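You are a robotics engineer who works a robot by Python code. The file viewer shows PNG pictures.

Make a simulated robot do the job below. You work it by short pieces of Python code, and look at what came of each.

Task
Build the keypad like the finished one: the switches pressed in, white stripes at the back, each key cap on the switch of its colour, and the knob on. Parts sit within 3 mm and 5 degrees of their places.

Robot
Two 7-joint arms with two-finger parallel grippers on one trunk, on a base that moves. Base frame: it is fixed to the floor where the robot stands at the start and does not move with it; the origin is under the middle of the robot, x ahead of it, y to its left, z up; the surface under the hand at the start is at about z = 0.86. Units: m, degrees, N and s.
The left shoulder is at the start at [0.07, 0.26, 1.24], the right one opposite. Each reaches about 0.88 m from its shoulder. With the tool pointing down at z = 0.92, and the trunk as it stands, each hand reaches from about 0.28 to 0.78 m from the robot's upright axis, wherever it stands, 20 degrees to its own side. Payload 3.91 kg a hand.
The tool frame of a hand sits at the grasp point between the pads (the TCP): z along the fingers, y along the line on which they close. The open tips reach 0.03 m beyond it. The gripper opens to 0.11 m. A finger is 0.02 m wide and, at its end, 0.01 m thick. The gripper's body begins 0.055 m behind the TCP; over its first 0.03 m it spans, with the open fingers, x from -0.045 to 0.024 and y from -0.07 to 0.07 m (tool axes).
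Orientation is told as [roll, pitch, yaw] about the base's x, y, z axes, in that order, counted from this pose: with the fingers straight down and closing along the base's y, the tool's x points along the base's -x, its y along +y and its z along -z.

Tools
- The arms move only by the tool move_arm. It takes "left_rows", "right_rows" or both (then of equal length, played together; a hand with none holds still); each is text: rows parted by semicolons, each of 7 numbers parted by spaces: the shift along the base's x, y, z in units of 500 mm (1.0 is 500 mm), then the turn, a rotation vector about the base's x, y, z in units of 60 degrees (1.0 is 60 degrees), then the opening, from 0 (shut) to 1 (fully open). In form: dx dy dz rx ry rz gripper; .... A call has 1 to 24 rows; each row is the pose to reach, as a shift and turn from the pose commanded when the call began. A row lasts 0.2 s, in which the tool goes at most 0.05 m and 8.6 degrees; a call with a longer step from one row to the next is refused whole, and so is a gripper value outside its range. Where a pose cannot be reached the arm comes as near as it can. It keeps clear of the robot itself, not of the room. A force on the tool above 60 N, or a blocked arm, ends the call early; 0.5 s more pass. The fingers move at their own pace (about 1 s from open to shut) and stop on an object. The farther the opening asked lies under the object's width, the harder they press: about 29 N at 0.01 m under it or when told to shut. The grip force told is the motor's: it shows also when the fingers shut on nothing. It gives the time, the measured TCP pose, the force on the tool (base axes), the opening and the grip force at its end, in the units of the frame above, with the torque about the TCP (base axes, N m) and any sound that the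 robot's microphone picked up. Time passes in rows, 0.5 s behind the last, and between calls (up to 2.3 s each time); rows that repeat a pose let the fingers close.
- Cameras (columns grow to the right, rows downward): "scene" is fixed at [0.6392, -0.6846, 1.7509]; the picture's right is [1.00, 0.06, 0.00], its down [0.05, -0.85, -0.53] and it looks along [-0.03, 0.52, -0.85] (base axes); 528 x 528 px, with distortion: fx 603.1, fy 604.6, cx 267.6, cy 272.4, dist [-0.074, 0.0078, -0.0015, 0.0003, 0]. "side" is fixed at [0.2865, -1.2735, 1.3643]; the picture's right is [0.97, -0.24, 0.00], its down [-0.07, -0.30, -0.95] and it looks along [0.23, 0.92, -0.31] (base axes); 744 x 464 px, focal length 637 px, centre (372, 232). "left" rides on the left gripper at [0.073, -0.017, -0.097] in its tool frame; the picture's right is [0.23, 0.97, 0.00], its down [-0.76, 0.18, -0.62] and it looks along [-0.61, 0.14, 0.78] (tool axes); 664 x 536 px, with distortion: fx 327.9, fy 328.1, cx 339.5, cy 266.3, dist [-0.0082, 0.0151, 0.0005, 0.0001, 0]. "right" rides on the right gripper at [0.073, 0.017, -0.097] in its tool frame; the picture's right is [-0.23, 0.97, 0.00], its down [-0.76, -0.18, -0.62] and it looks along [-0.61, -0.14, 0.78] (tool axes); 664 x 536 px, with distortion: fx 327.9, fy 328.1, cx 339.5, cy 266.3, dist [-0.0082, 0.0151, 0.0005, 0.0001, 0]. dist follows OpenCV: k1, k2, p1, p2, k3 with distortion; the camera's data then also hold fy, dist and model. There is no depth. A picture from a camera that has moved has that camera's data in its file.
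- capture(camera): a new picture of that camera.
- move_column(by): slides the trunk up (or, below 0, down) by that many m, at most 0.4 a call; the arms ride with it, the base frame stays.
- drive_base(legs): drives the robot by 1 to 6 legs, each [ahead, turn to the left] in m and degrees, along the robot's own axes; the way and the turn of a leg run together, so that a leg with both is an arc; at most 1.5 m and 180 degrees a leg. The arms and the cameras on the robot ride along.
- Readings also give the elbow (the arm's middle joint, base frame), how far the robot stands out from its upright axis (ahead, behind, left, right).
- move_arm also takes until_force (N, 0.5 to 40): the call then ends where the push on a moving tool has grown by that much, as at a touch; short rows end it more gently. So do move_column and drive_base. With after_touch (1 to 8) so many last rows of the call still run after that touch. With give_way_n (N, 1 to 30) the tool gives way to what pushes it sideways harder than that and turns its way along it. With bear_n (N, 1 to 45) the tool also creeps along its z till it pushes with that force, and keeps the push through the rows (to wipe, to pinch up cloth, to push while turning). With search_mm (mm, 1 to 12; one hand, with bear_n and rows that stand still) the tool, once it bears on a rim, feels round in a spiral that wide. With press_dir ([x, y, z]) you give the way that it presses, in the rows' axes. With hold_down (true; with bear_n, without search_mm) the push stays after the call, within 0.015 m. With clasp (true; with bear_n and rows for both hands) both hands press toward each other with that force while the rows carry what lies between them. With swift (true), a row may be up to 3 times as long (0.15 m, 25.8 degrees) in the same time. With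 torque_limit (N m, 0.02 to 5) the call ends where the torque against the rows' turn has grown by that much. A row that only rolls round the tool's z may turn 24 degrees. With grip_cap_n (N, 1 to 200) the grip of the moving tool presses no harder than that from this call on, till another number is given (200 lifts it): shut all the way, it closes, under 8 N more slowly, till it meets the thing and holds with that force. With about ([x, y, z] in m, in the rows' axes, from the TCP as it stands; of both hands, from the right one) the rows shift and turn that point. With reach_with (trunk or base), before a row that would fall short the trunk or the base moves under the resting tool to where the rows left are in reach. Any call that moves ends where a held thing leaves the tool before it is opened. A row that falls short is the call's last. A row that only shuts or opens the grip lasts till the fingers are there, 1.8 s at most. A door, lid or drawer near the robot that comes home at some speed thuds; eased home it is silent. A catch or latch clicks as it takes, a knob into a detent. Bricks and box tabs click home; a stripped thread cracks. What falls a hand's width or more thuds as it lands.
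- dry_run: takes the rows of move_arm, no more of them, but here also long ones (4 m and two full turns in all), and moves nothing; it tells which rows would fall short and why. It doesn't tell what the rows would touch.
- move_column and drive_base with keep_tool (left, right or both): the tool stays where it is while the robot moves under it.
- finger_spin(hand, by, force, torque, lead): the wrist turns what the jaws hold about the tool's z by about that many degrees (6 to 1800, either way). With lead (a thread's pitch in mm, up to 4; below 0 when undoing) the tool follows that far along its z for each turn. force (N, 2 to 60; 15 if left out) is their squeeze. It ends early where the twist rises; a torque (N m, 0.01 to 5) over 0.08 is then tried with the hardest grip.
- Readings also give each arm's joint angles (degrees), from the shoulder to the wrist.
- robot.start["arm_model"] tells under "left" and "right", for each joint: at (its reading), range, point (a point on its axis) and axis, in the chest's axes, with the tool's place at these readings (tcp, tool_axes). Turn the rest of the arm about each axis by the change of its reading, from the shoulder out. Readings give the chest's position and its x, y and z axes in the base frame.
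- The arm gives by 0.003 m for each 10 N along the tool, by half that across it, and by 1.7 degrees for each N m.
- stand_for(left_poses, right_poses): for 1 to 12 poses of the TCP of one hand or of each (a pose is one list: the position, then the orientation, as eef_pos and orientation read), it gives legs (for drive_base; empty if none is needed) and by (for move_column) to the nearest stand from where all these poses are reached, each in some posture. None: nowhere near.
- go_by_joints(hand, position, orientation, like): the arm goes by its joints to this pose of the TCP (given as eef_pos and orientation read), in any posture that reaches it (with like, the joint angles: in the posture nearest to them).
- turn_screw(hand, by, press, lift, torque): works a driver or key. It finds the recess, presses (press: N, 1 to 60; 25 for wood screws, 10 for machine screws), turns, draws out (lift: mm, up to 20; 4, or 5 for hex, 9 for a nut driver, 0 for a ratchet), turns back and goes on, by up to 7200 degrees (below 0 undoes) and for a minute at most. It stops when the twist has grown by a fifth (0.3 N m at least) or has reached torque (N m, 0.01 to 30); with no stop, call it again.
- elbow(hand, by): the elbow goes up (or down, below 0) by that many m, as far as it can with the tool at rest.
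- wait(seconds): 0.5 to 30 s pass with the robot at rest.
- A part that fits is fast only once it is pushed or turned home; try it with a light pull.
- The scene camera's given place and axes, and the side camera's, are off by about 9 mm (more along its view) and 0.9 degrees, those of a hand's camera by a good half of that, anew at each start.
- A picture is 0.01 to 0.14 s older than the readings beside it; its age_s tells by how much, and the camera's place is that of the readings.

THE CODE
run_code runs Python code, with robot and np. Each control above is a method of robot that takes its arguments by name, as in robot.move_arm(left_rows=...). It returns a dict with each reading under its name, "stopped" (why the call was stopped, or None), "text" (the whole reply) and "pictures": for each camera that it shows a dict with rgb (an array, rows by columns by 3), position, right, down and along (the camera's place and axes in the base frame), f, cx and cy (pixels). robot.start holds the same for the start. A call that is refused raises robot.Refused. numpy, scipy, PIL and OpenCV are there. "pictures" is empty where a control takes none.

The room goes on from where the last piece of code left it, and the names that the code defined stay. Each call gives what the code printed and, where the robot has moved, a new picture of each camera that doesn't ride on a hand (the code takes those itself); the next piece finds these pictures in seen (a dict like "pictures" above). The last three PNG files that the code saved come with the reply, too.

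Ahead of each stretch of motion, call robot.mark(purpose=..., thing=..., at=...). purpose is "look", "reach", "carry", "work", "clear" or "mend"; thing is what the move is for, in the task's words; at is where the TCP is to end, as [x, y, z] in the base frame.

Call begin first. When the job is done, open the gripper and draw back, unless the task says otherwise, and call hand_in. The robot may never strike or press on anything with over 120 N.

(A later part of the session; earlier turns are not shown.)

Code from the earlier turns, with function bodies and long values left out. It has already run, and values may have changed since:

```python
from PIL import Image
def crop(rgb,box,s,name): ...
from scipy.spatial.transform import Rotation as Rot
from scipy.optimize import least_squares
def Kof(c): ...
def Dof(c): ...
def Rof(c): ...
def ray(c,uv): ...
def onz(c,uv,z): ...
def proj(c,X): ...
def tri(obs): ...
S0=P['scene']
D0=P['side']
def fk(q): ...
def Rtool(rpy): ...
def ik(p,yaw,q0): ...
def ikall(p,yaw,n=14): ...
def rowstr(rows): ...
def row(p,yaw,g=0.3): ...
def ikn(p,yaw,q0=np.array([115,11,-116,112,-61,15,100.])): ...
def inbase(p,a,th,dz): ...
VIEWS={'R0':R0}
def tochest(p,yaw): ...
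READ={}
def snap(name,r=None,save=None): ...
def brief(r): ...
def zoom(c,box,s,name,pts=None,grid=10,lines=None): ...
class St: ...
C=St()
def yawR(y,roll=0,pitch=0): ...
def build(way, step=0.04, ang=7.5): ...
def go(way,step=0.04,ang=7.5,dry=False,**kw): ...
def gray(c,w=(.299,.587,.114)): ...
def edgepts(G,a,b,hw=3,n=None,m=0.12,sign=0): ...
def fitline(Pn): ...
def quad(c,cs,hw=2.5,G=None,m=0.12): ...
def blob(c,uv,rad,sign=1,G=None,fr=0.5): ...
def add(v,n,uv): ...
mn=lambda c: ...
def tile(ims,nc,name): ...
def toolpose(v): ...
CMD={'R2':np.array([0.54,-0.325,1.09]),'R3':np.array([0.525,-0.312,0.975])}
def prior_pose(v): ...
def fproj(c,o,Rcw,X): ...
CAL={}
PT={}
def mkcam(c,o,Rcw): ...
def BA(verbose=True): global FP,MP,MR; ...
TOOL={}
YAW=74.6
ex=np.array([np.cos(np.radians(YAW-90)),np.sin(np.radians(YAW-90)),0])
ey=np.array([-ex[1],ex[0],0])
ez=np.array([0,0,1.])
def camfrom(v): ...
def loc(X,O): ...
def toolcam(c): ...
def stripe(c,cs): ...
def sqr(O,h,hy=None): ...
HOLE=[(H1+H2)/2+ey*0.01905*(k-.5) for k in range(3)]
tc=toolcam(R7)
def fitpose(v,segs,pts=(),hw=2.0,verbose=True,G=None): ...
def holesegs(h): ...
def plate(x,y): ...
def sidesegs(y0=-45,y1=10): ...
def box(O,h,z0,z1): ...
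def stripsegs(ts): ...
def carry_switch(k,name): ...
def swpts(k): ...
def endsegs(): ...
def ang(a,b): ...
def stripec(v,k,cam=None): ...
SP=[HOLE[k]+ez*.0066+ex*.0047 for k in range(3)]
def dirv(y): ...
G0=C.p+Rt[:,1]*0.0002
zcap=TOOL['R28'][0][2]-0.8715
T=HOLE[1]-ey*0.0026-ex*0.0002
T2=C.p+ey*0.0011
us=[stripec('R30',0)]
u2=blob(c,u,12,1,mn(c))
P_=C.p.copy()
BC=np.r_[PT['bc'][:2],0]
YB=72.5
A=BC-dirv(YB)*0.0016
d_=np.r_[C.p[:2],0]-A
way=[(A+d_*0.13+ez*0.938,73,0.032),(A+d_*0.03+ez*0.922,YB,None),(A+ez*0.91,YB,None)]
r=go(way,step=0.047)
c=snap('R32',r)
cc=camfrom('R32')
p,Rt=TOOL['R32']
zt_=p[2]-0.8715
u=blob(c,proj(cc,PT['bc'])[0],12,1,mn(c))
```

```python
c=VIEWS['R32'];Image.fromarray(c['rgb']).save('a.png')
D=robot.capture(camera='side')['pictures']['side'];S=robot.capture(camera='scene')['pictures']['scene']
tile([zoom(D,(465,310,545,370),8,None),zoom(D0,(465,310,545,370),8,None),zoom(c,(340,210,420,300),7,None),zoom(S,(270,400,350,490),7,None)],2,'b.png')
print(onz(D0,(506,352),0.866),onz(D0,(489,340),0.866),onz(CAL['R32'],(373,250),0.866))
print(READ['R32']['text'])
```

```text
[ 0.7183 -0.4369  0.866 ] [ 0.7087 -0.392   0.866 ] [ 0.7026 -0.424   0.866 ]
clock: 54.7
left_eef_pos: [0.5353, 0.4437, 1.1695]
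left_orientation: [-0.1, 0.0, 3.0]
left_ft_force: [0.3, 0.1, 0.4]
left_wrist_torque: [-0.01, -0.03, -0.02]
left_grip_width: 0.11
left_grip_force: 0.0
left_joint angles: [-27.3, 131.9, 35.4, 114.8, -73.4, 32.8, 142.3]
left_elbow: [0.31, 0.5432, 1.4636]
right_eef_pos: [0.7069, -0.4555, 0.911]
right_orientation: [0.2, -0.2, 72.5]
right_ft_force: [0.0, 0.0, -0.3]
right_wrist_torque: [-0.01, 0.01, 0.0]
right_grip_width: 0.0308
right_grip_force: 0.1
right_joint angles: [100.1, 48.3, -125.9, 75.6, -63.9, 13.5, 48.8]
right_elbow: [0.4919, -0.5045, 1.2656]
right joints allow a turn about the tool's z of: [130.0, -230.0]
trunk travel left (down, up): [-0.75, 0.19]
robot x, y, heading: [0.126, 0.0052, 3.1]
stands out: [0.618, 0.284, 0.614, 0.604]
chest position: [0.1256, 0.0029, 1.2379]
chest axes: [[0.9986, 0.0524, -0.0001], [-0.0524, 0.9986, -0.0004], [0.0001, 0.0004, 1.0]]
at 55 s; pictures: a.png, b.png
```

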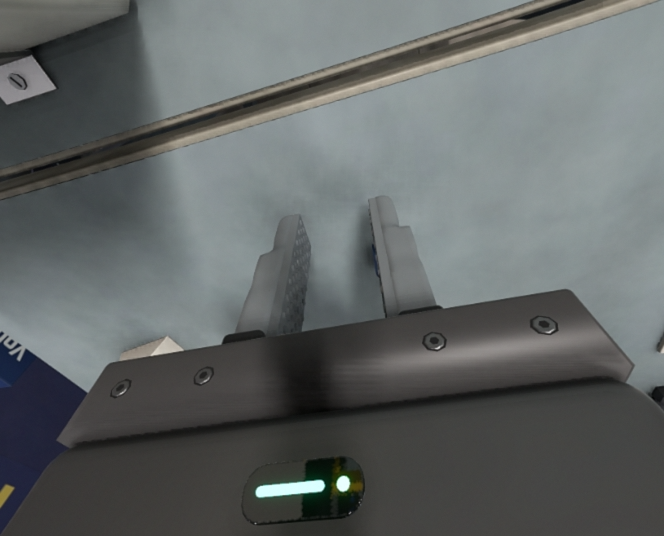

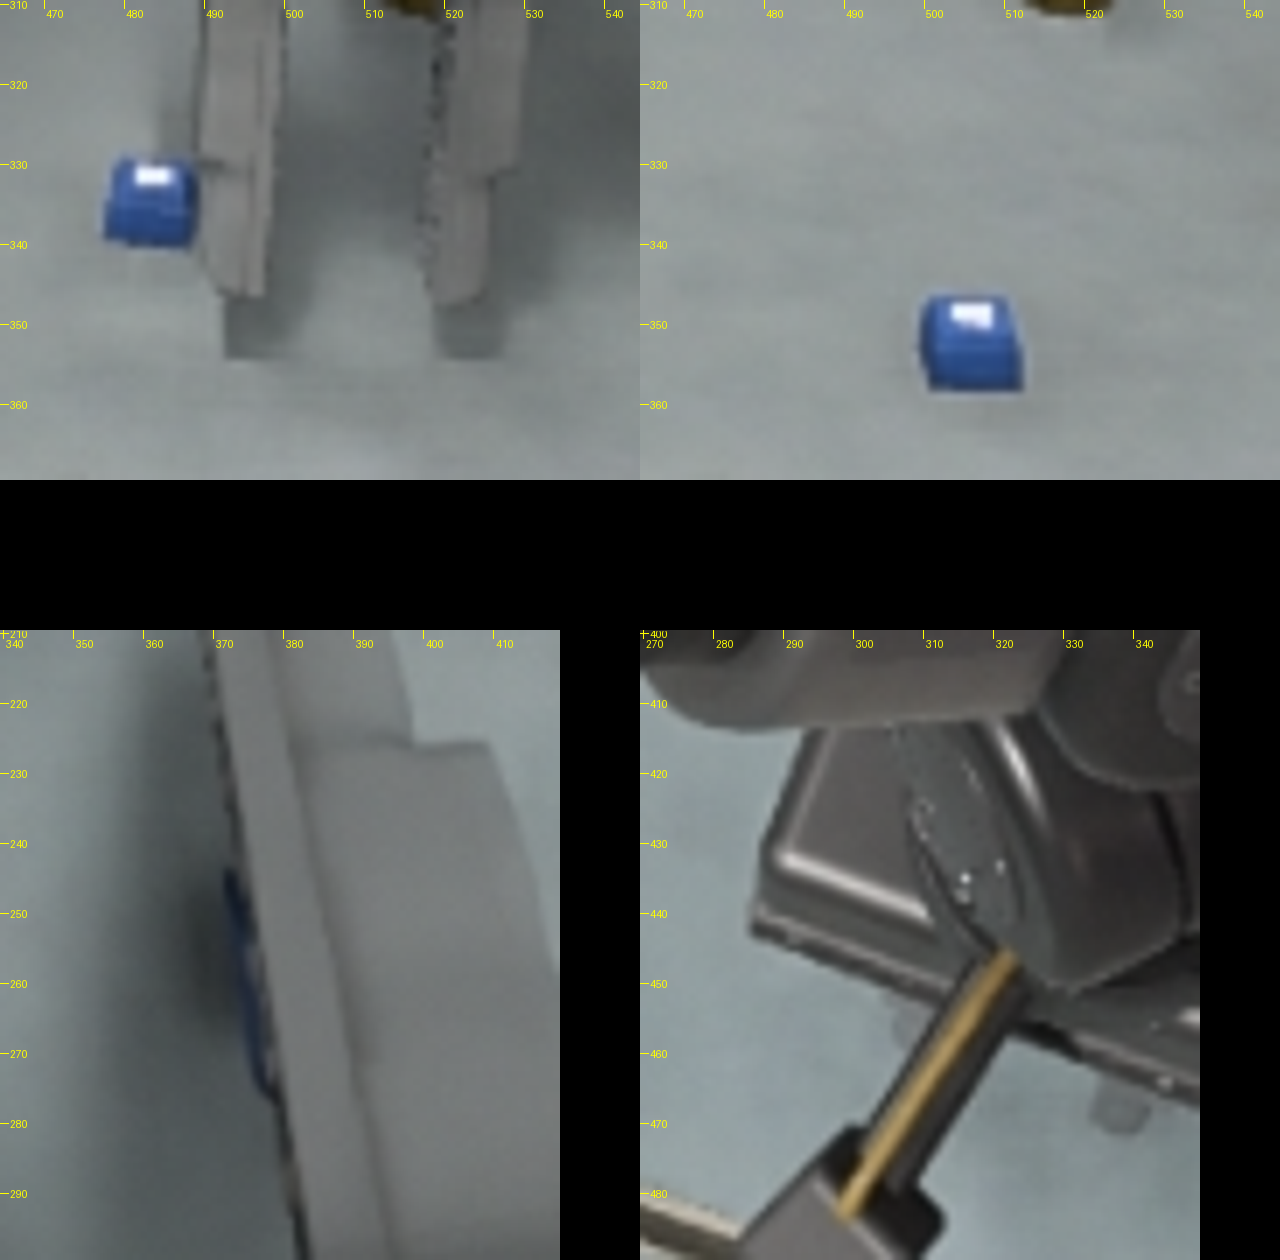

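```python
# correct the side camera with points known from the hand camera
known=[(PT['bc'],blob(D0,(505.8,348.7),4,1,mn(D0))),(PT['rc'],blob(D0,(437.3,278.5),3,1,mn(D0))),(PT['stA'],(379.3,348.0)),(PT['stB'],(355.0,347.3)),(PT['scr1'],(367.5,344.5)),(np.array([0.6329,0.1025,0.8715]),blob(D0,(376,240.3),2.5,1,mn(D0)))]
def rs(x):
    Rc=Rot.from_rotvec(x[3:],degrees=True).as_matrix()@Rof(D0).T;o=D0['position']+x[:3]*1e-3
    return np.r_[x[:3]/9,x[3:]/.9,np.concatenate([(fproj(D0,o,Rc,X)[0]-u)/.3 for X,u in known])]
s=least_squares(rs,np.zeros(6));print(s.x,s.fun[6:].round(1)*.3)
DC=mkcam(D0,D0['position']+s.x[:3]*1e-3,Rot.from_rotvec(s.x[3:],degrees=True).as_matrix()@Rof(D0).T)
ub=blob(D,(483.6,331.4),4,1,mn(D));nb=onz(DC,ub,0.8715);print(ub,nb,onz(DC,known[0][1],0.8715),nb-PT['bc'])
print([onz(DC,u,0.860) for u in [(477.5,339.3),(488.3,340.4)]],ang(*[onz(DC,u,0.860) for u in [(477.5,339.3),(488.3,340.4)]]),ang(*[onz(DC,u,0.860) for u in [(500.5,358.2),(512.3,358.2)]]))
print(onz(CAL['R32'],(371.3,243.5),0.860),onz(CAL['R32'],(376.5,275),0.8715),onz(CAL['R32'],(376.5,275),0.866))
```

```text
[ 3.6817 -3.268  -3.7992 -0.4149 -0.0571  0.5318] [ 0.09  0.12 -0.27 -0.18 -0.   -0.36  0.06 -0.15 -0.03  0.48  0.12  0.09]
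[483.5147 331.2621] [ 0.6957 -0.3911  0.8715] [ 0.7071 -0.4547  0.8715] [-0.0114  0.064   0.    ]
[array([ 0.684, -0.395,  0.86 ]), array([ 0.6999, -0.4027,  0.86  ])] -25.800928012348955 -13.259872650527097
[ 0.7028 -0.4246  0.86  ] [ 0.7075 -0.411   0.8715] [ 0.7091 -0.4067  0.866 ]
at 55 s; pictures: none, as the robot has not moved
```

```python
D2=robot.capture(camera='side')['pictures']['side'];c=snap('R33',C.last);cc=camfrom('R33')
print(blob(D2,(483.6,331.4),4,1,mn(D2)),blob(D,(483.6,331.4),4,1,mn(D)))
tile([zoom(D2,(465,310,545,370),8,None),zoom(c,(340,220,440,330),6,None,pts=proj(cc,[nb,[0.6999,-0.4027,0.86]]))],2,'b.png')
```

```text
[483.505  331.1444] [483.5147 331.2621]
at 55 s; pictures: b.png
```

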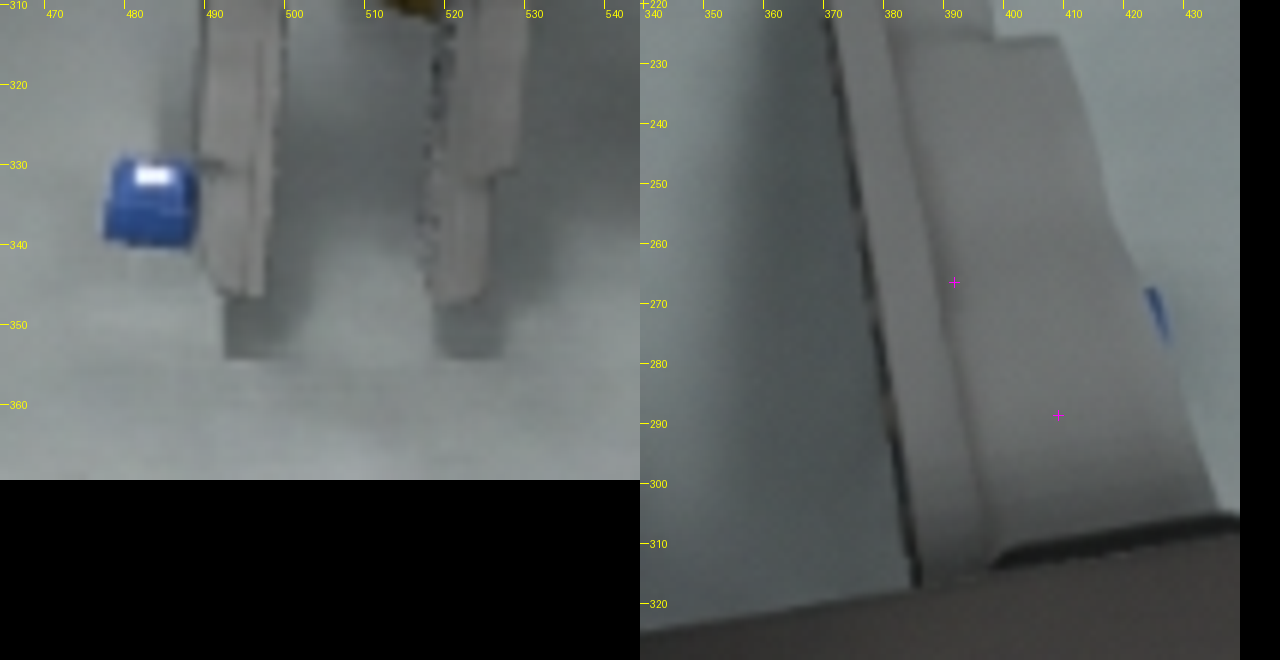

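```python
print(onz(cc,(425.3,267.5),0.86))
YB=65;A=np.r_[nb[:2],0]-dirv(YB)*0.0016
robot.mark(purpose='reach',thing='blue key cap',at=[A[0],A[1],0.892])
r=go([(A+ez*0.91,YB,0.034,3)])
CMD['R34']=C.p.copy();c=snap('R34',r);cc=camfrom('R34');p,Rt=TOOL['R34'];zt_=p[2]-0.8715
u=blob(c,proj(cc,nb)[0],12,1,mn(c));print(u,onz(tc,u,zt_)*1000,(p-C.p)*1000)
zoom(c,(290,160,390,260),8,'b.png',pts=[u])
```

```text
[ 0.6827 -0.3916  0.86  ]
{'stopped': None, 'clock': 56.2, 'right_eef_pos': [0.6938, -0.392, 0.9098], 'right_orientation': [-0.2, 0.0, 64.9], 'right_ft_force': [0.5, -0.6, -0.8], 'right_wrist_torque': [0.01, 0.0, -0.01], 'right_grip_width': 0.0392, 'right_grip_force': 0.0, 'right_joint angles': [98.5, 46.6, -120.3, 85.6, -66.3, 7.5, 67.1]}
   >> ["right joints allow a turn about the tool's z of: [110.0, -240.0]"]
[314.912 228.863] [ -4.8147 -13.2049  38.3721] [-0.5995  0.3262 -0.1279]
at 56 s; pictures: scene, side, b.png
```

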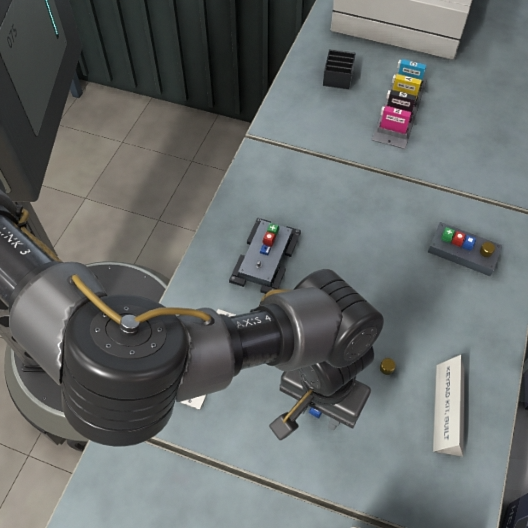

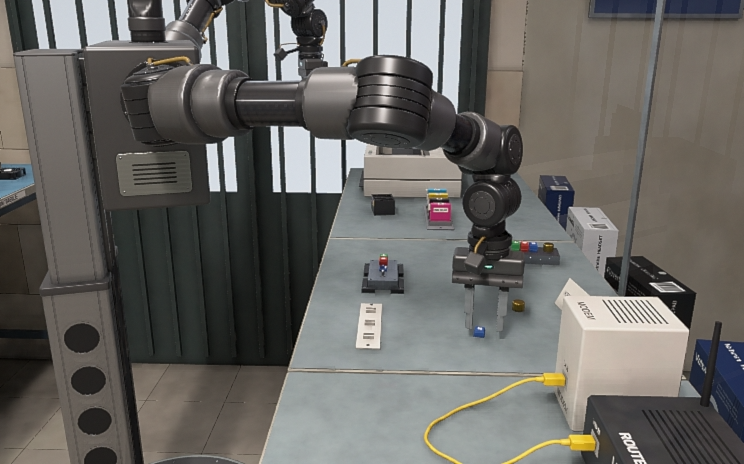

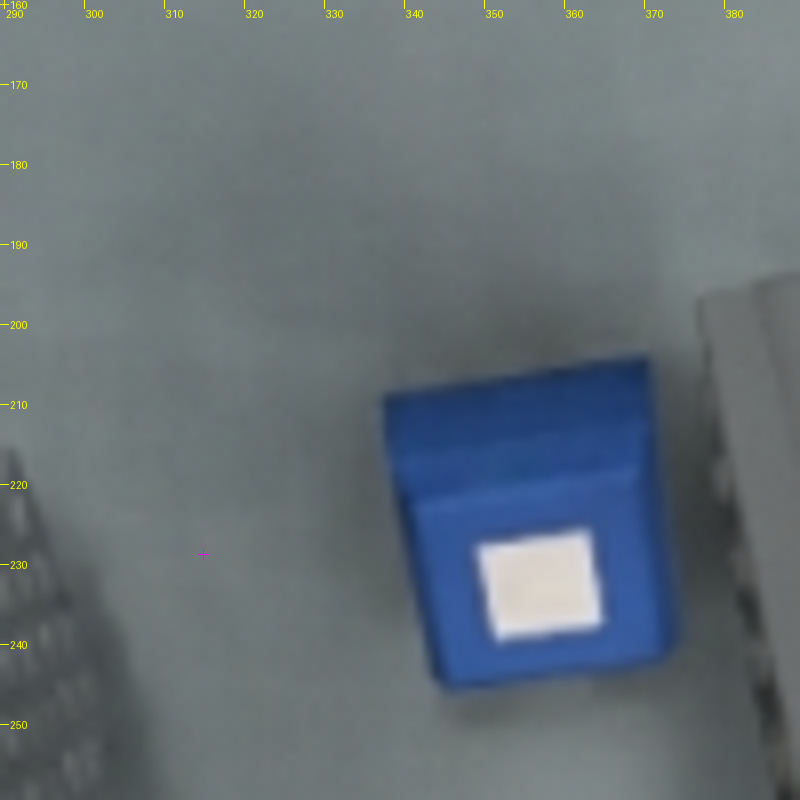

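```python
u1=blob(c,(357,232.5),12,1,mn(c));print(u1,blob(seen['side'],(480,328),4,1,mn(seen['side'])))
r=robot.wait(seconds=0.5);brief(r)
CMD['R35']=C.p.copy();c=snap('R35',r);cc=camfrom('R35');p,Rt=TOOL['R35'];zt_=p[2]-0.8715
u=blob(c,u1,12,1,mn(c));print(u,onz(tc,u,zt_)*1000,(p-C.p)*1000)
lq=quad(c,np.array([(349,227.5),(363,225.6),(365,237.6),(351.3,239.5)])+u-u1,1.5,mn(c));Lq=np.array([onz(cc,x,0.8715) for x in lq]);print([ang(Lq[i],Lq[(i+1)%4]) for i in range(4)])
e=edgepts(c['rgb'][:,:,0].astype(float),np.array((337.3,208.8))+u-u1,np.array((370.7,203.7))+u-u1,1.5);E=np.array([onz(cc,x,0.860) for x in e]);print(np.degrees(np.arctan(np.polyfit(E[:,0],E[:,1],1)[0])))
zoom(c,(290,160,390,260),8,'b.png',pts=[u]+list(lq))
```

```text
[357.1305 232.6847] [479.4843 328.0133]
{'stopped': None, 'clock': 56.7, 'right_eef_pos': [0.6938, -0.3919, 0.9097], 'right_orientation': [-0.2, 0.1, 64.9], 'right_ft_force': [0.0, 0.4, -0.1], 'right_wrist_torque': [0.01, -0.01, 0.01], 'right_grip_width': 0.034, 'right_grip_force': 0.0, 'right_joint angles': [98.5, 46.5, -120.3, 85.6, -66.4, 7.4, 67.1]}
   >> ['right_mean force: [-0.18, 0.08, 0.16]']
[357.0347 232.6287] [-11.9509   7.4458  38.3137] [-0.6024  0.3932 -0.1863]
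[np.float64(151.4009974482827), np.float64(62.14657137736773), np.float64(-29.082747588079453), np.float64(-117.7003137114654)]
-28.345810559499938
at 57 s; pictures: scene, side, b.png
```

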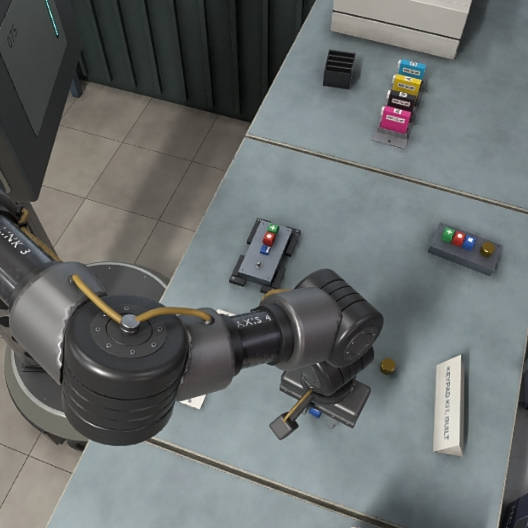

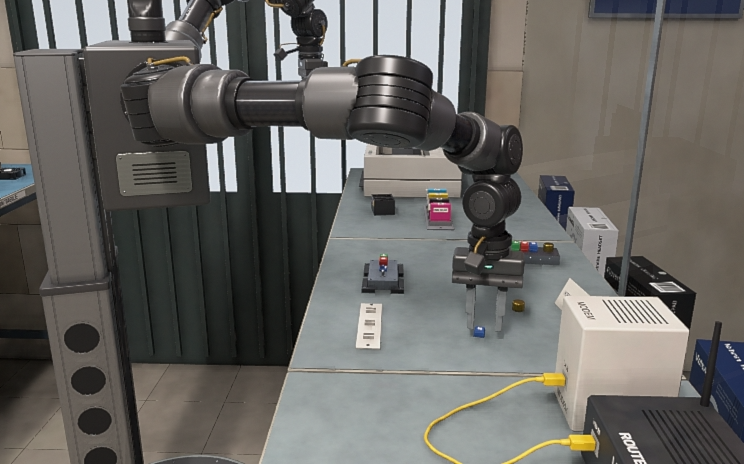

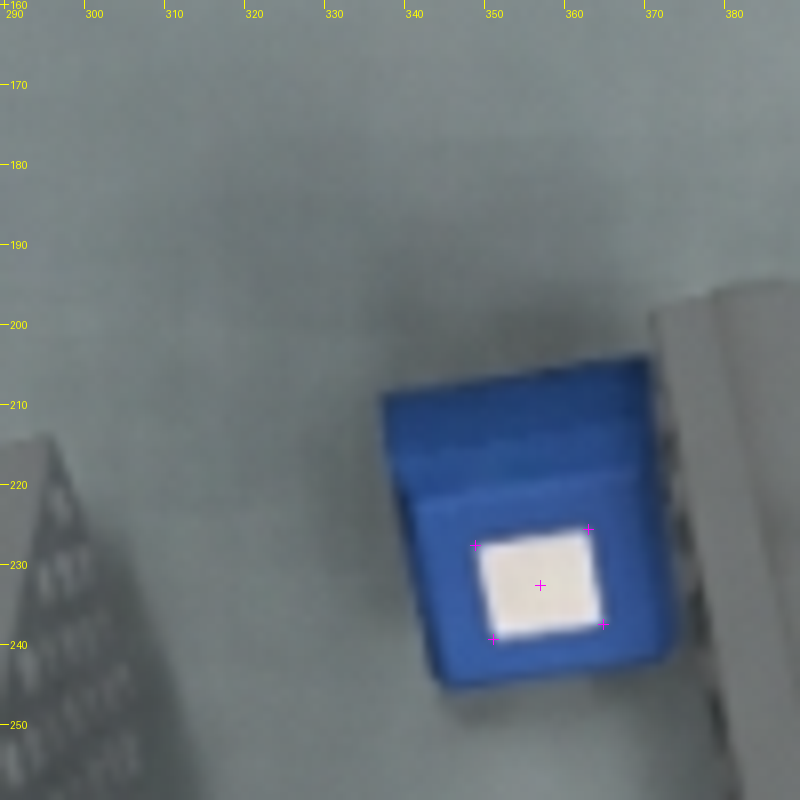

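```python
YB=61.7;o=Rt@onz(tc,u,zt_);A=C.p+np.r_[o[:2],0]-dirv(YB)*0.0016;G0=A.copy();G0[2]=0.8922
robot.mark(purpose='reach',thing='blue key cap',at=G0.tolist())
r=go([(G0+ez*0.0145,YB,None),(G0+ez*0.007,None,0.03),(G0,None,0.027),(G0,None,0.0,1)])
CMD['R36']=C.p.copy();c=snap('R36',r);cc=camfrom('R36');zcap=TOOL['R36'][0][2]-0.8715
u=blob(c,(338.5,238),13,1,mn(c));print(u,zcap,onz(tc,u,zcap)*1000)
zoom(c,(290,180,390,270),8,'b.png',pts=[u])
```

```text
{'stopped': None, 'clock': 58.2, 'right_eef_pos': [0.6928, -0.3812, 0.8914], 'right_orientation': [-0.2, 0.0, 61.8], 'right_ft_force': [0.5, 1.3, 0.6], 'right_wrist_torque': [0.01, -0.03, -0.01], 'right_grip_width': 0.0173, 'right_grip_force': 29.0, 'right_joint angles': [95.8, 45.7, -119.2, 85.9, -65.3, 5.6, 71.7]}
   >> ["right joints allow a turn about the tool's z of: [100.0, -250.0]"]
[338.733  238.4161] 0.02035646155129245 [-1.8548  0.0264 20.3565]
at 58 s; pictures: scene, side, b.png
```

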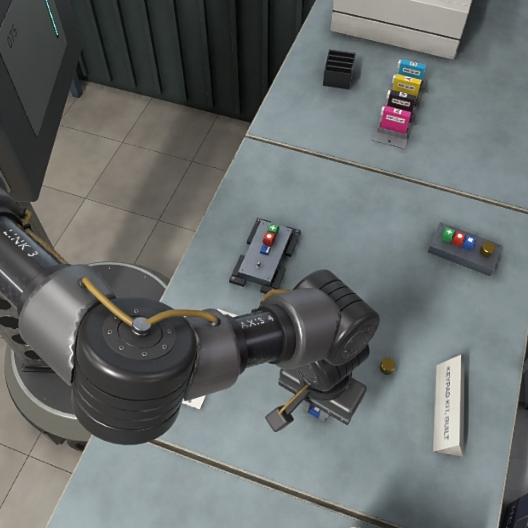

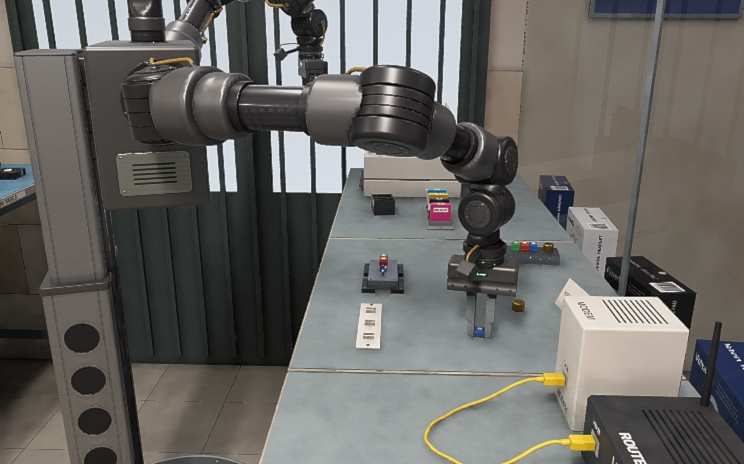

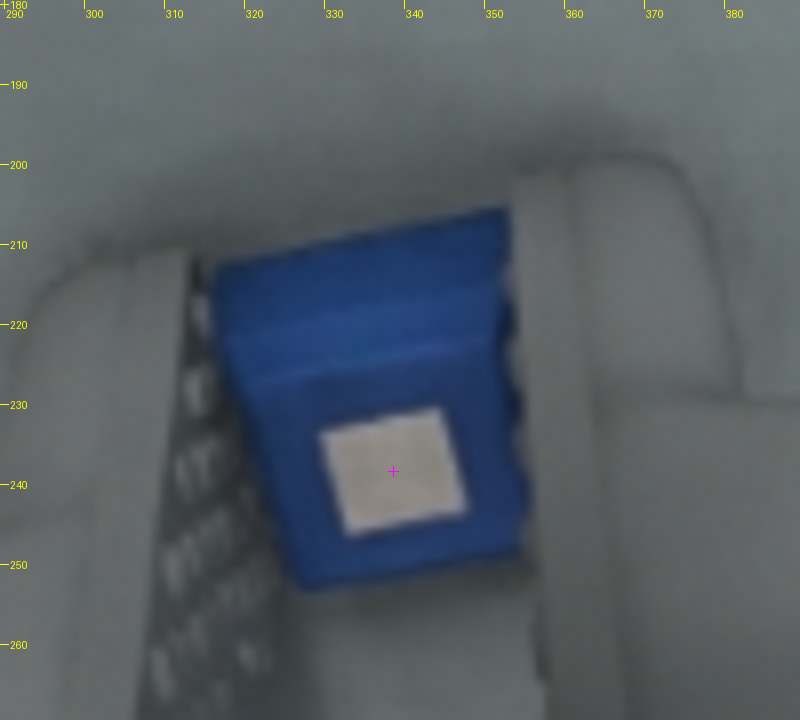

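```python
T=HOLE[0]-ey*0.0029-ex*0.0002;T[2]=0.9255
robot.mark(purpose='carry',thing='blue key cap',at=[T[0],T[1],0.920])
d_=np.r_[(G0-T)[:2],0]
way=[(G0+ez*0.012,None,None),(G0+ez*0.036-d_*0.08,63.5,None),(T+d_*0.1+ez*0.018,YAW,None),(T+d_*0.018+ez*0.009,YAW,None),(T,YAW,None)]
r=go(way,step=0.047)
c=snap('R37',r);camfrom('R37')
p,Rt=fitpose('R37',sidesegs(-54,10)+endsegs());print(loc(p,HOLE[0]),(p-C.p)*1000)
u=blob(c,u,13,1,mn(c));print(u,onz(tc,u,zcap)*1000,'cap centre vs stem',loc(p+Rt@onz(tc,u,zcap),HOLE[0]))
zoom(c,(280,130,390,300),6,'b.png',pts=proj(CAL['R37'],swpts(0)[2:]+[PT['sh'],HOLE[1]+ez*.0185,HOLE[2]+ez*.0185]))
```

```text
{'stopped': None, 'clock': 60.7, 'right_eef_pos': [0.5934, -0.1107, 0.9255], 'right_orientation': [0.1, 0.0, 74.6], 'right_ft_force': [-0.4, 0.2, 0.0], 'right_wrist_torque': [-0.02, 0.02, -0.02], 'right_grip_width': 0.017, 'right_grip_force': 29.4, 'right_joint angles': [98.8, 18.3, -114.3, 111.3, -67.0, 0.3, 109.6]}
   >> ["right joints allow a turn about the tool's z of: [60.0, -290.0]"]
R37 tool [ 0.5942 -0.1112  0.9249] d [ 0.5  -0.42 -0.38 -0.    0.   -0.01] sd [0.07 0.06 0.13] med res 0.04565636848701843
[-0.48 -3.37 43.71] [-0.391  -0.3805 -0.5844]
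[338.7535 238.523 ] [-1.9139  0.0223 20.3565] cap centre vs stem [-0.53 -1.46 23.36]
at 61 s; pictures: scene, side, b.png
```

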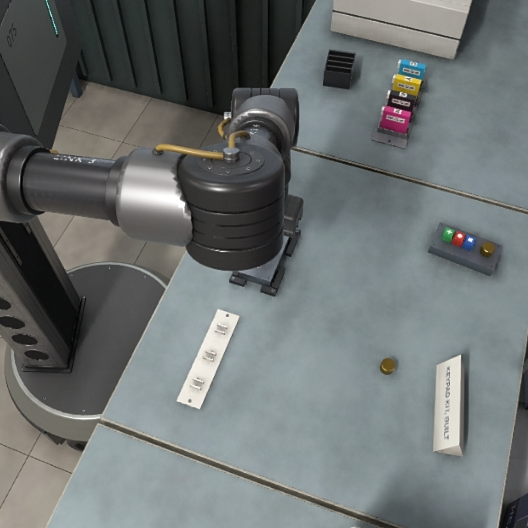

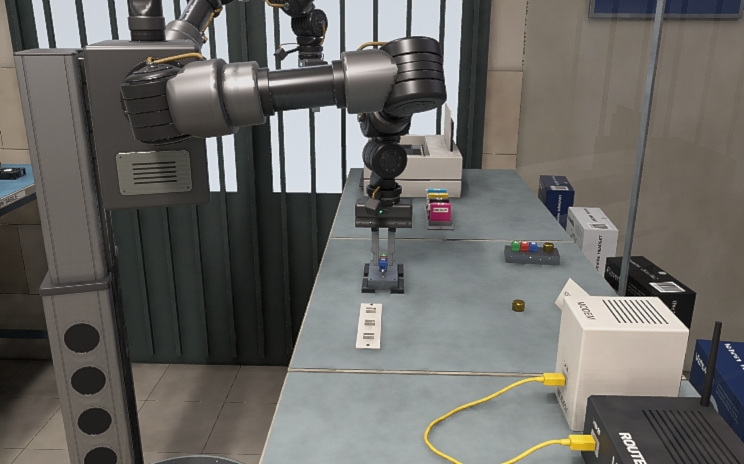

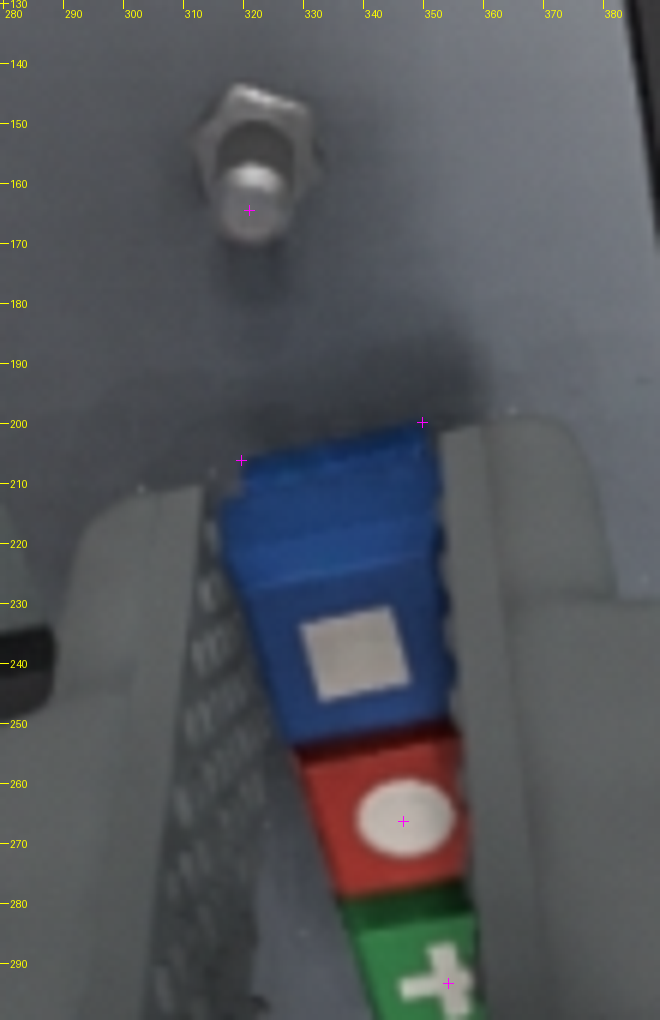

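```python
robot.mark(purpose='work',thing='blue key cap',at=[HOLE[0][0],HOLE[0][1]-0.0018,0.920])
T2=C.p+ey*0.00135+ex*0.0004
r=go([(T2-ez*0.0007,None,None),(T2-ez*0.0092,None,None,4)],until_force=18)
c=snap('R38',r);camfrom('R38')
p,Rt=fitpose('R38',sidesegs(-54,10)+endsegs());print(loc(p,HOLE[0]),(p-C.p)*1000)
u2=blob(c,u,13,1,mn(c));print(u2,'cap centre vs stem',loc(p+Rt@onz(tc,u2,zcap),HOLE[0]))
zoom(c,(280,130,390,300),6,'b.png',pts=proj(CAL['R38'],[PT['sh']]+[h+ez*.0185 for h in HOLE]))
# knob: fit a cylinder to its outline in earlier pictures
def circ(O,r_,n=40): return [O+r_*np.array([np.cos(a),np.sin(a),0]) for a in np.linspace(0,2*np.pi,n)]
X,e=tri([(CAL['R1'],(433.6,227.2)),(CAL['R2'],(156,253.3)),(CAL['R3'],(80.7,323.2)),(CAL['R4'],(20.3,364.6))]);print(X,e)
KN=X.copy()
tile([zoom(VIEWS[v],b,10,None,lines=[proj(CAL[v],circ(KN,.0095)),proj(CAL[v],circ(np.r_[KN[:2],0.860],.01))]) for v,b in [('R3',(60,295,115,340)),('R4',(0,335,55,380)),('R1',(410,205,455,245)),('R2',(138,230,183,270))]],2,'a.png')
```

```text
{'stopped': None, 'clock': 62.2, 'right_eef_pos': [0.5951, -0.1095, 0.9196], 'right_orientation': [0.0, 0.0, 74.6], 'right_ft_force': [-1.2, -1.3, 9.8], 'right_wrist_torque': [-0.04, 0.04, 0.03], 'right_grip_width': 0.017, 'right_grip_force': 29.5, 'right_joint angles': [98.0, 18.0, -114.4, 110.4, -66.9, -0.2, 109.1]}
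   >> ["right joints allow a turn about the tool's z of: [60.0, -290.0]", 'heard: snap']
R38 tool [ 0.595  -0.1099  0.9198] d [-0.21 -0.51  0.05 -0.    0.    0.02] sd [0.07 0.06 0.13] med res 0.05306265011577924
[-0.05 -1.94 38.57] [-0.3424 -0.3133  3.4682]
[338.8451 238.3962] cap centre vs stem [-0.13 -0.09 18.21]
[ 0.802  -0.3005  0.8748] [array([ 0.3, -0. ]), array([-0.,  0.]), array([ 0.1, -0.4]), array([-0.6,  0.1])]
at 62 s; pictures: scene, side, b.png, a.png
```

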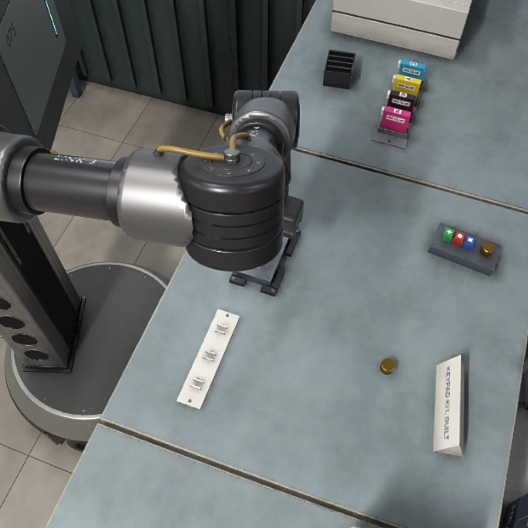

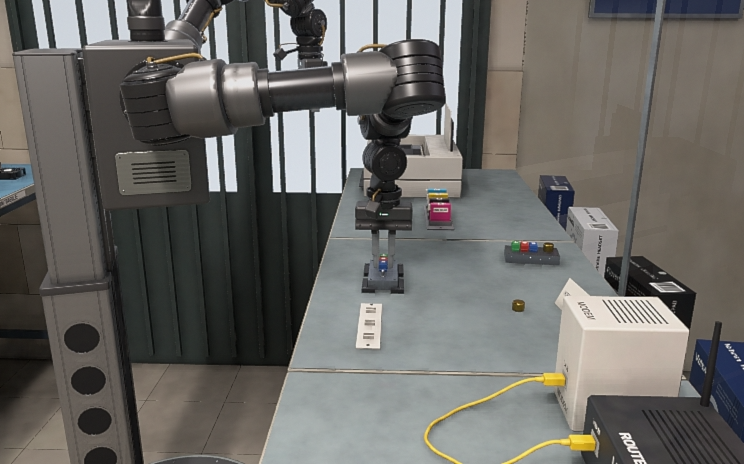

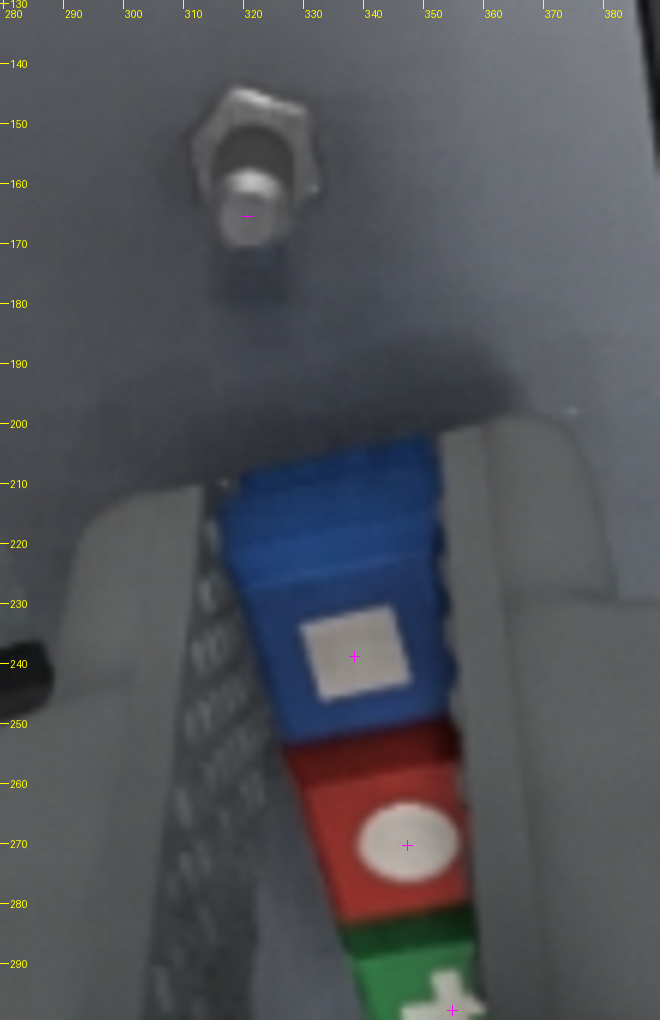

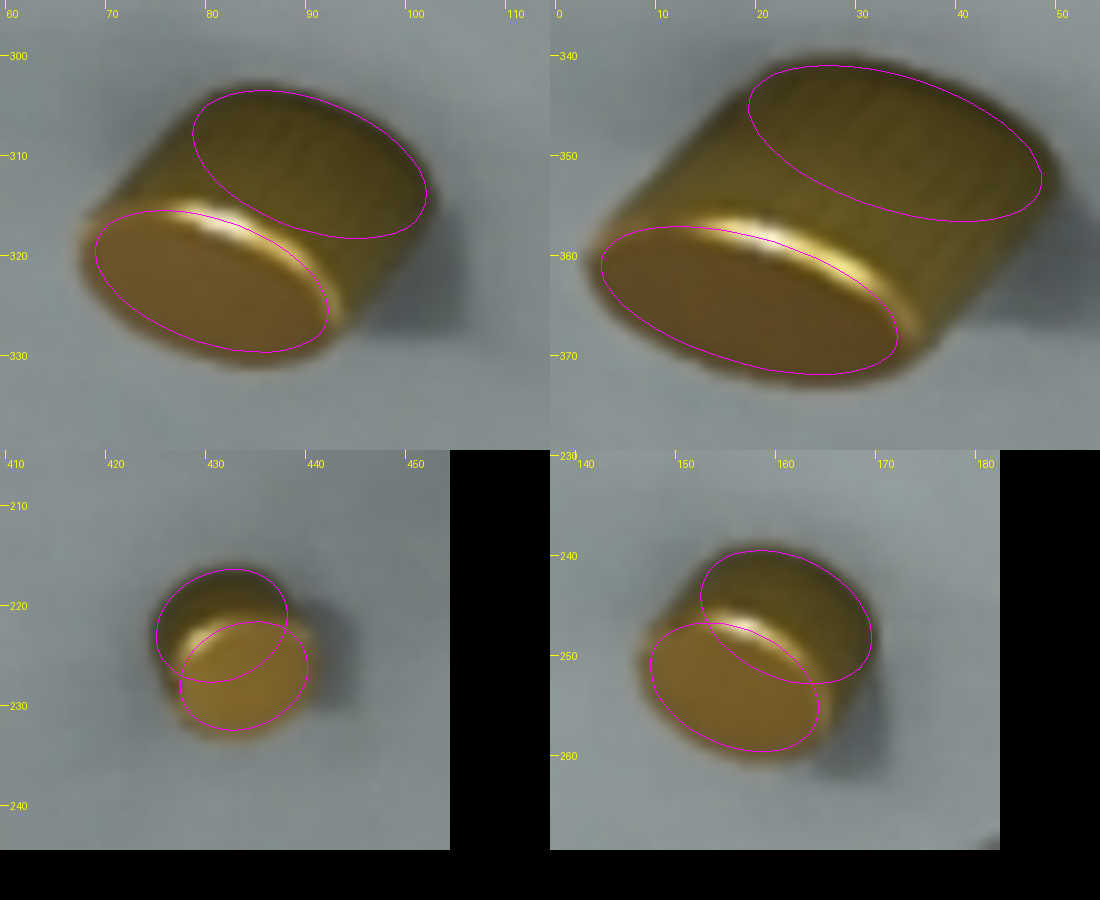

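```python
print('finished knob top',tri([(CAL['S0'],(487.8,247.2)),(DC,(548.4,243.7))]),'finished caps',tri([(CAL['S0'],blob(S0,(459.7,235.4),3.5,1,mn(S0))),(DC,blob(D0,(525,242.3),2.5,1,mn(D0)))]))
print('sign',onz(CAL['S0'],(436.5,364),0.86),onz(CAL['S0'],(433,451),0.86),tri([(CAL['S0'],(461,354)),(DC,(569.6,277.8))]))
P_=C.p.copy()
robot.mark(purpose='clear',thing='blue key cap',at=(P_+ez*0.028-ey*0.008).tolist())
r=go([(P_+ez*0.002,None,0.028),(P_+ez*0.002,None,0.031),(P_+ez*0.014,None,0.034),(P_+ez*0.028-ey*0.008,None,0.037)])
c=snap('R39',r);camfrom('R39')
p,Rt=fitpose('R39',sidesegs(-54,10)+endsegs());print((p-C.p)*1000)
zoom(c,(280,130,390,300),6,'a.png',pts=proj(CAL['R39'],[PT['sh']]+[h+ez*.0185 for h in HOLE]))
A=np.r_[KN[:2],0]
robot.mark(purpose='reach',thing='knob',at=[A[0],A[1],0.894])
d_=np.r_[C.p[:2],0]-A
way=[(A+d_*0.17+ez*0.94,YAW,None),(A+d_*0.04+ez*0.926,YAW,None),(A+ez*0.914,YAW,None)]
go(way,step=0.047,dry=True)
```

```text
finished knob top (array([ 0.977 , -0.0829,  0.8984]), [array([0.2, 0.1]), array([-0.2, -0. ])]) finished caps (array([ 0.9294, -0.0627,  0.8998]), [array([0.2, 0.1]), array([-0.1, -0. ])])
sign [ 0.8828 -0.2884  0.86  ] [ 0.8685 -0.4284  0.86  ] (array([ 0.9085, -0.2905,  0.9072]), [array([-0.1, -0. ]), array([0.1, 0. ])])
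{'stopped': None, 'clock': 63.7, 'right_eef_pos': [0.593, -0.1179, 0.9435], 'right_orientation': [0.0, 0.0, 74.6], 'right_ft_force': [-0.1, 0.1, -0.8], 'right_wrist_torque': [-0.02, -0.02, -0.03], 'right_grip_width': 0.0371, 'right_grip_force': 0.2, 'right_joint angles': [100.7, 19.8, -112.9, 113.3, -68.5, 1.8, 110.2]}
   >> ["right joints allow a turn about the tool's z of: [60.0, -290.0]"]
R39 tool [ 0.5925 -0.1181  0.9436] d [-0.5  -0.15  0.09 -0.   -0.    0.02] sd [0.09 0.09 0.16] med res 0.05040401725828059
[-0.6763 -0.7702 -0.7381]
7 every row is in reach
at 64 s; pictures: scene, side, a.png
```

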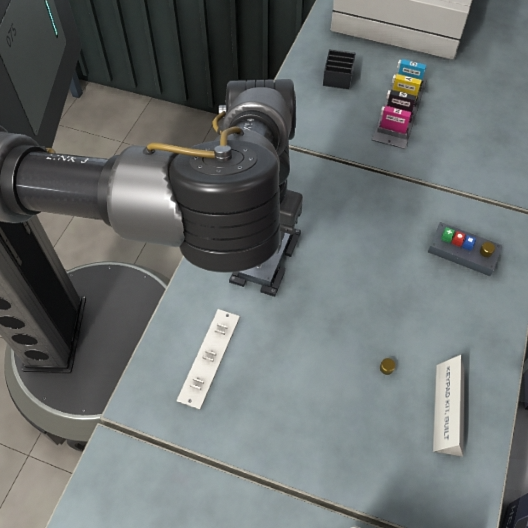

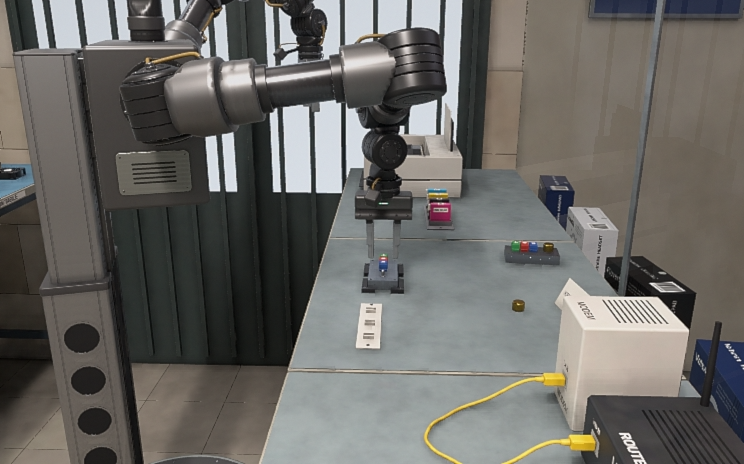

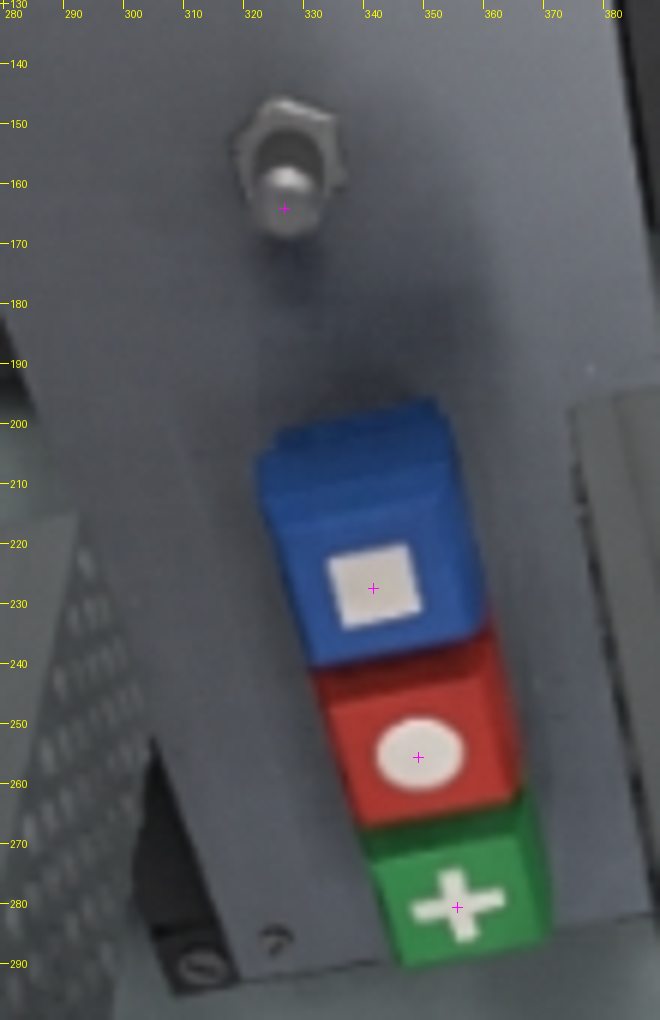

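```python
r=go(way,step=0.047)
CMD['R40']=C.p.copy();c=snap('R40',r);cc=camfrom('R40');p,Rt=TOOL['R40'];print((p-C.p)*1000)
zoom(c,(290,160,390,260),9,'b.png',lines=[proj(cc,circ(KN,.0105)),proj(cc,circ(np.r_[KN[:2],0.860],.011))])
```

```text
{'stopped': None, 'clock': 65.6, 'right_eef_pos': [0.8008, -0.2999, 0.9137], 'right_orientation': [0.2, 0.0, 74.8], 'right_ft_force': [0.1, 0.0, 0.1], 'right_wrist_torque': [-0.01, 0.01, 0.01], 'right_grip_width': 0.0371, 'right_grip_force': 0.1, 'right_joint angles': [95.1, 21.5, -126.3, 52.5, -64.3, 24.2, 53.4]}
   >> ["right joints allow a turn about the tool's z of: [130.0, -240.0]"]
[-0.5146  0.3919 -0.2113]
at 66 s; pictures: scene, side, b.png
```

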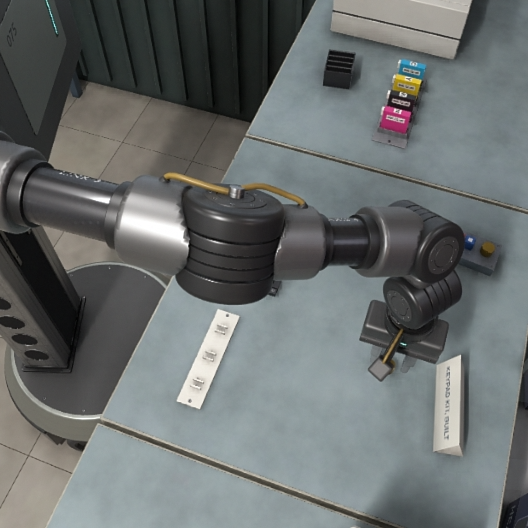

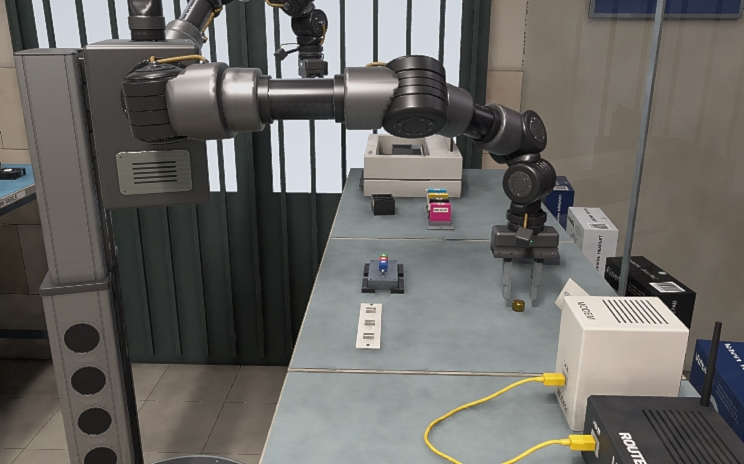

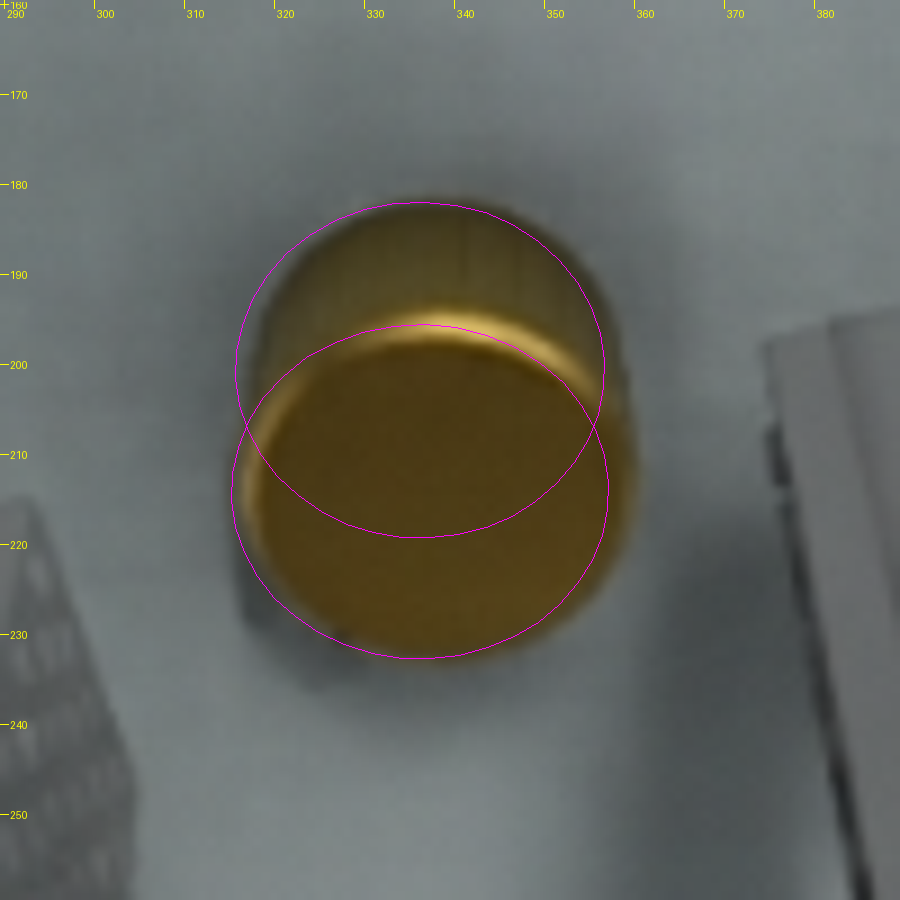

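```python
def knobfit(c,ztop_,x0=(0,0),G=None,angs_top=None):
    # circles in the tool frame: far half of the top rim, near half of the bottom rim
    Gk=(c['rgb'][:,:,0].astype(float)-c['rgb'][:,:,2])
    x=np.array([x0[0],x0[1],11.]);
    for hw in (3,1.5):
        D_=[]
        for z,aa in [(ztop_+0.0006,np.arange(115,246,8)),(ztop_+0.0148,np.arange(-65,66,8))]:
            for a in np.radians(aa):
                pt=lambda a:proj(tc,np.array([x[0]+x[2]*np.cos(a),x[1]+x[2]*np.sin(a),z*1000])*1e-3)[0]
                E=edgepts(Gk,pt(a-.03),pt(a+.03),hw,n=1,m=0.5)
                if len(E): D_.append(onz(tc,E[0],z)[:2]*1000)
        D_=np.array(D_);s=least_squares(lambda x:np.linalg.norm(D_-x[:2],axis=1)-x[2],x,loss='cauchy',f_scale=.15);x=s.x
    return x,np.median(np.abs(s.fun))
x,e=knobfit(c,p[2]-KN[2],(0,.5));print(x,e)
G0=C.p+Rt[:,0]*x[0]*1e-3+Rt[:,1]*x[1]*1e-3;G0[2]=0.8942
r=go([(G0+ez*0.008,None,0.033),(G0,None,0.030),(G0,None,0.0,1)])
CMD['R41']=C.p.copy();c=snap('R41',r);cc=camfrom('R41');zk=TOOL['R41'][0][2]-KN[2]
xk,e=knobfit(c,zk);print(zk,xk,e)
zoom(c,(290,180,390,280),8,'b.png',lines=[proj(tc,circ(np.array([xk[0]*1e-3,xk[1]*1e-3,zk+dz]),xk[2]*1e-3)) for dz in (0.0006,0.0148)])
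```

```text
[-0.0073  0.2441 10.9348] 0.046584220950304456
{'stopped': None, 'clock': 67.3, 'right_eef_pos': [0.8012, -0.3002, 0.8935], 'right_orientation': [0.1, 0.1, 74.8], 'right_ft_force': [0.3, 0.9, 0.2], 'right_wrist_torque': [-0.01, -0.02, 0.02], 'right_grip_width': 0.0211, 'right_grip_force': 29.2, 'right_joint angles': [92.9, 21.1, -126.3, 51.2, -63.0, 23.5, 53.3]}
   >> ["right joints allow a turn about the tool's z of: [140.0, -240.0]"]
0.019136367953983546 [ 0.9975  0.2391 10.9179] 0.026214031207731914
at 67 s; pictures: scene, side, b.png
```

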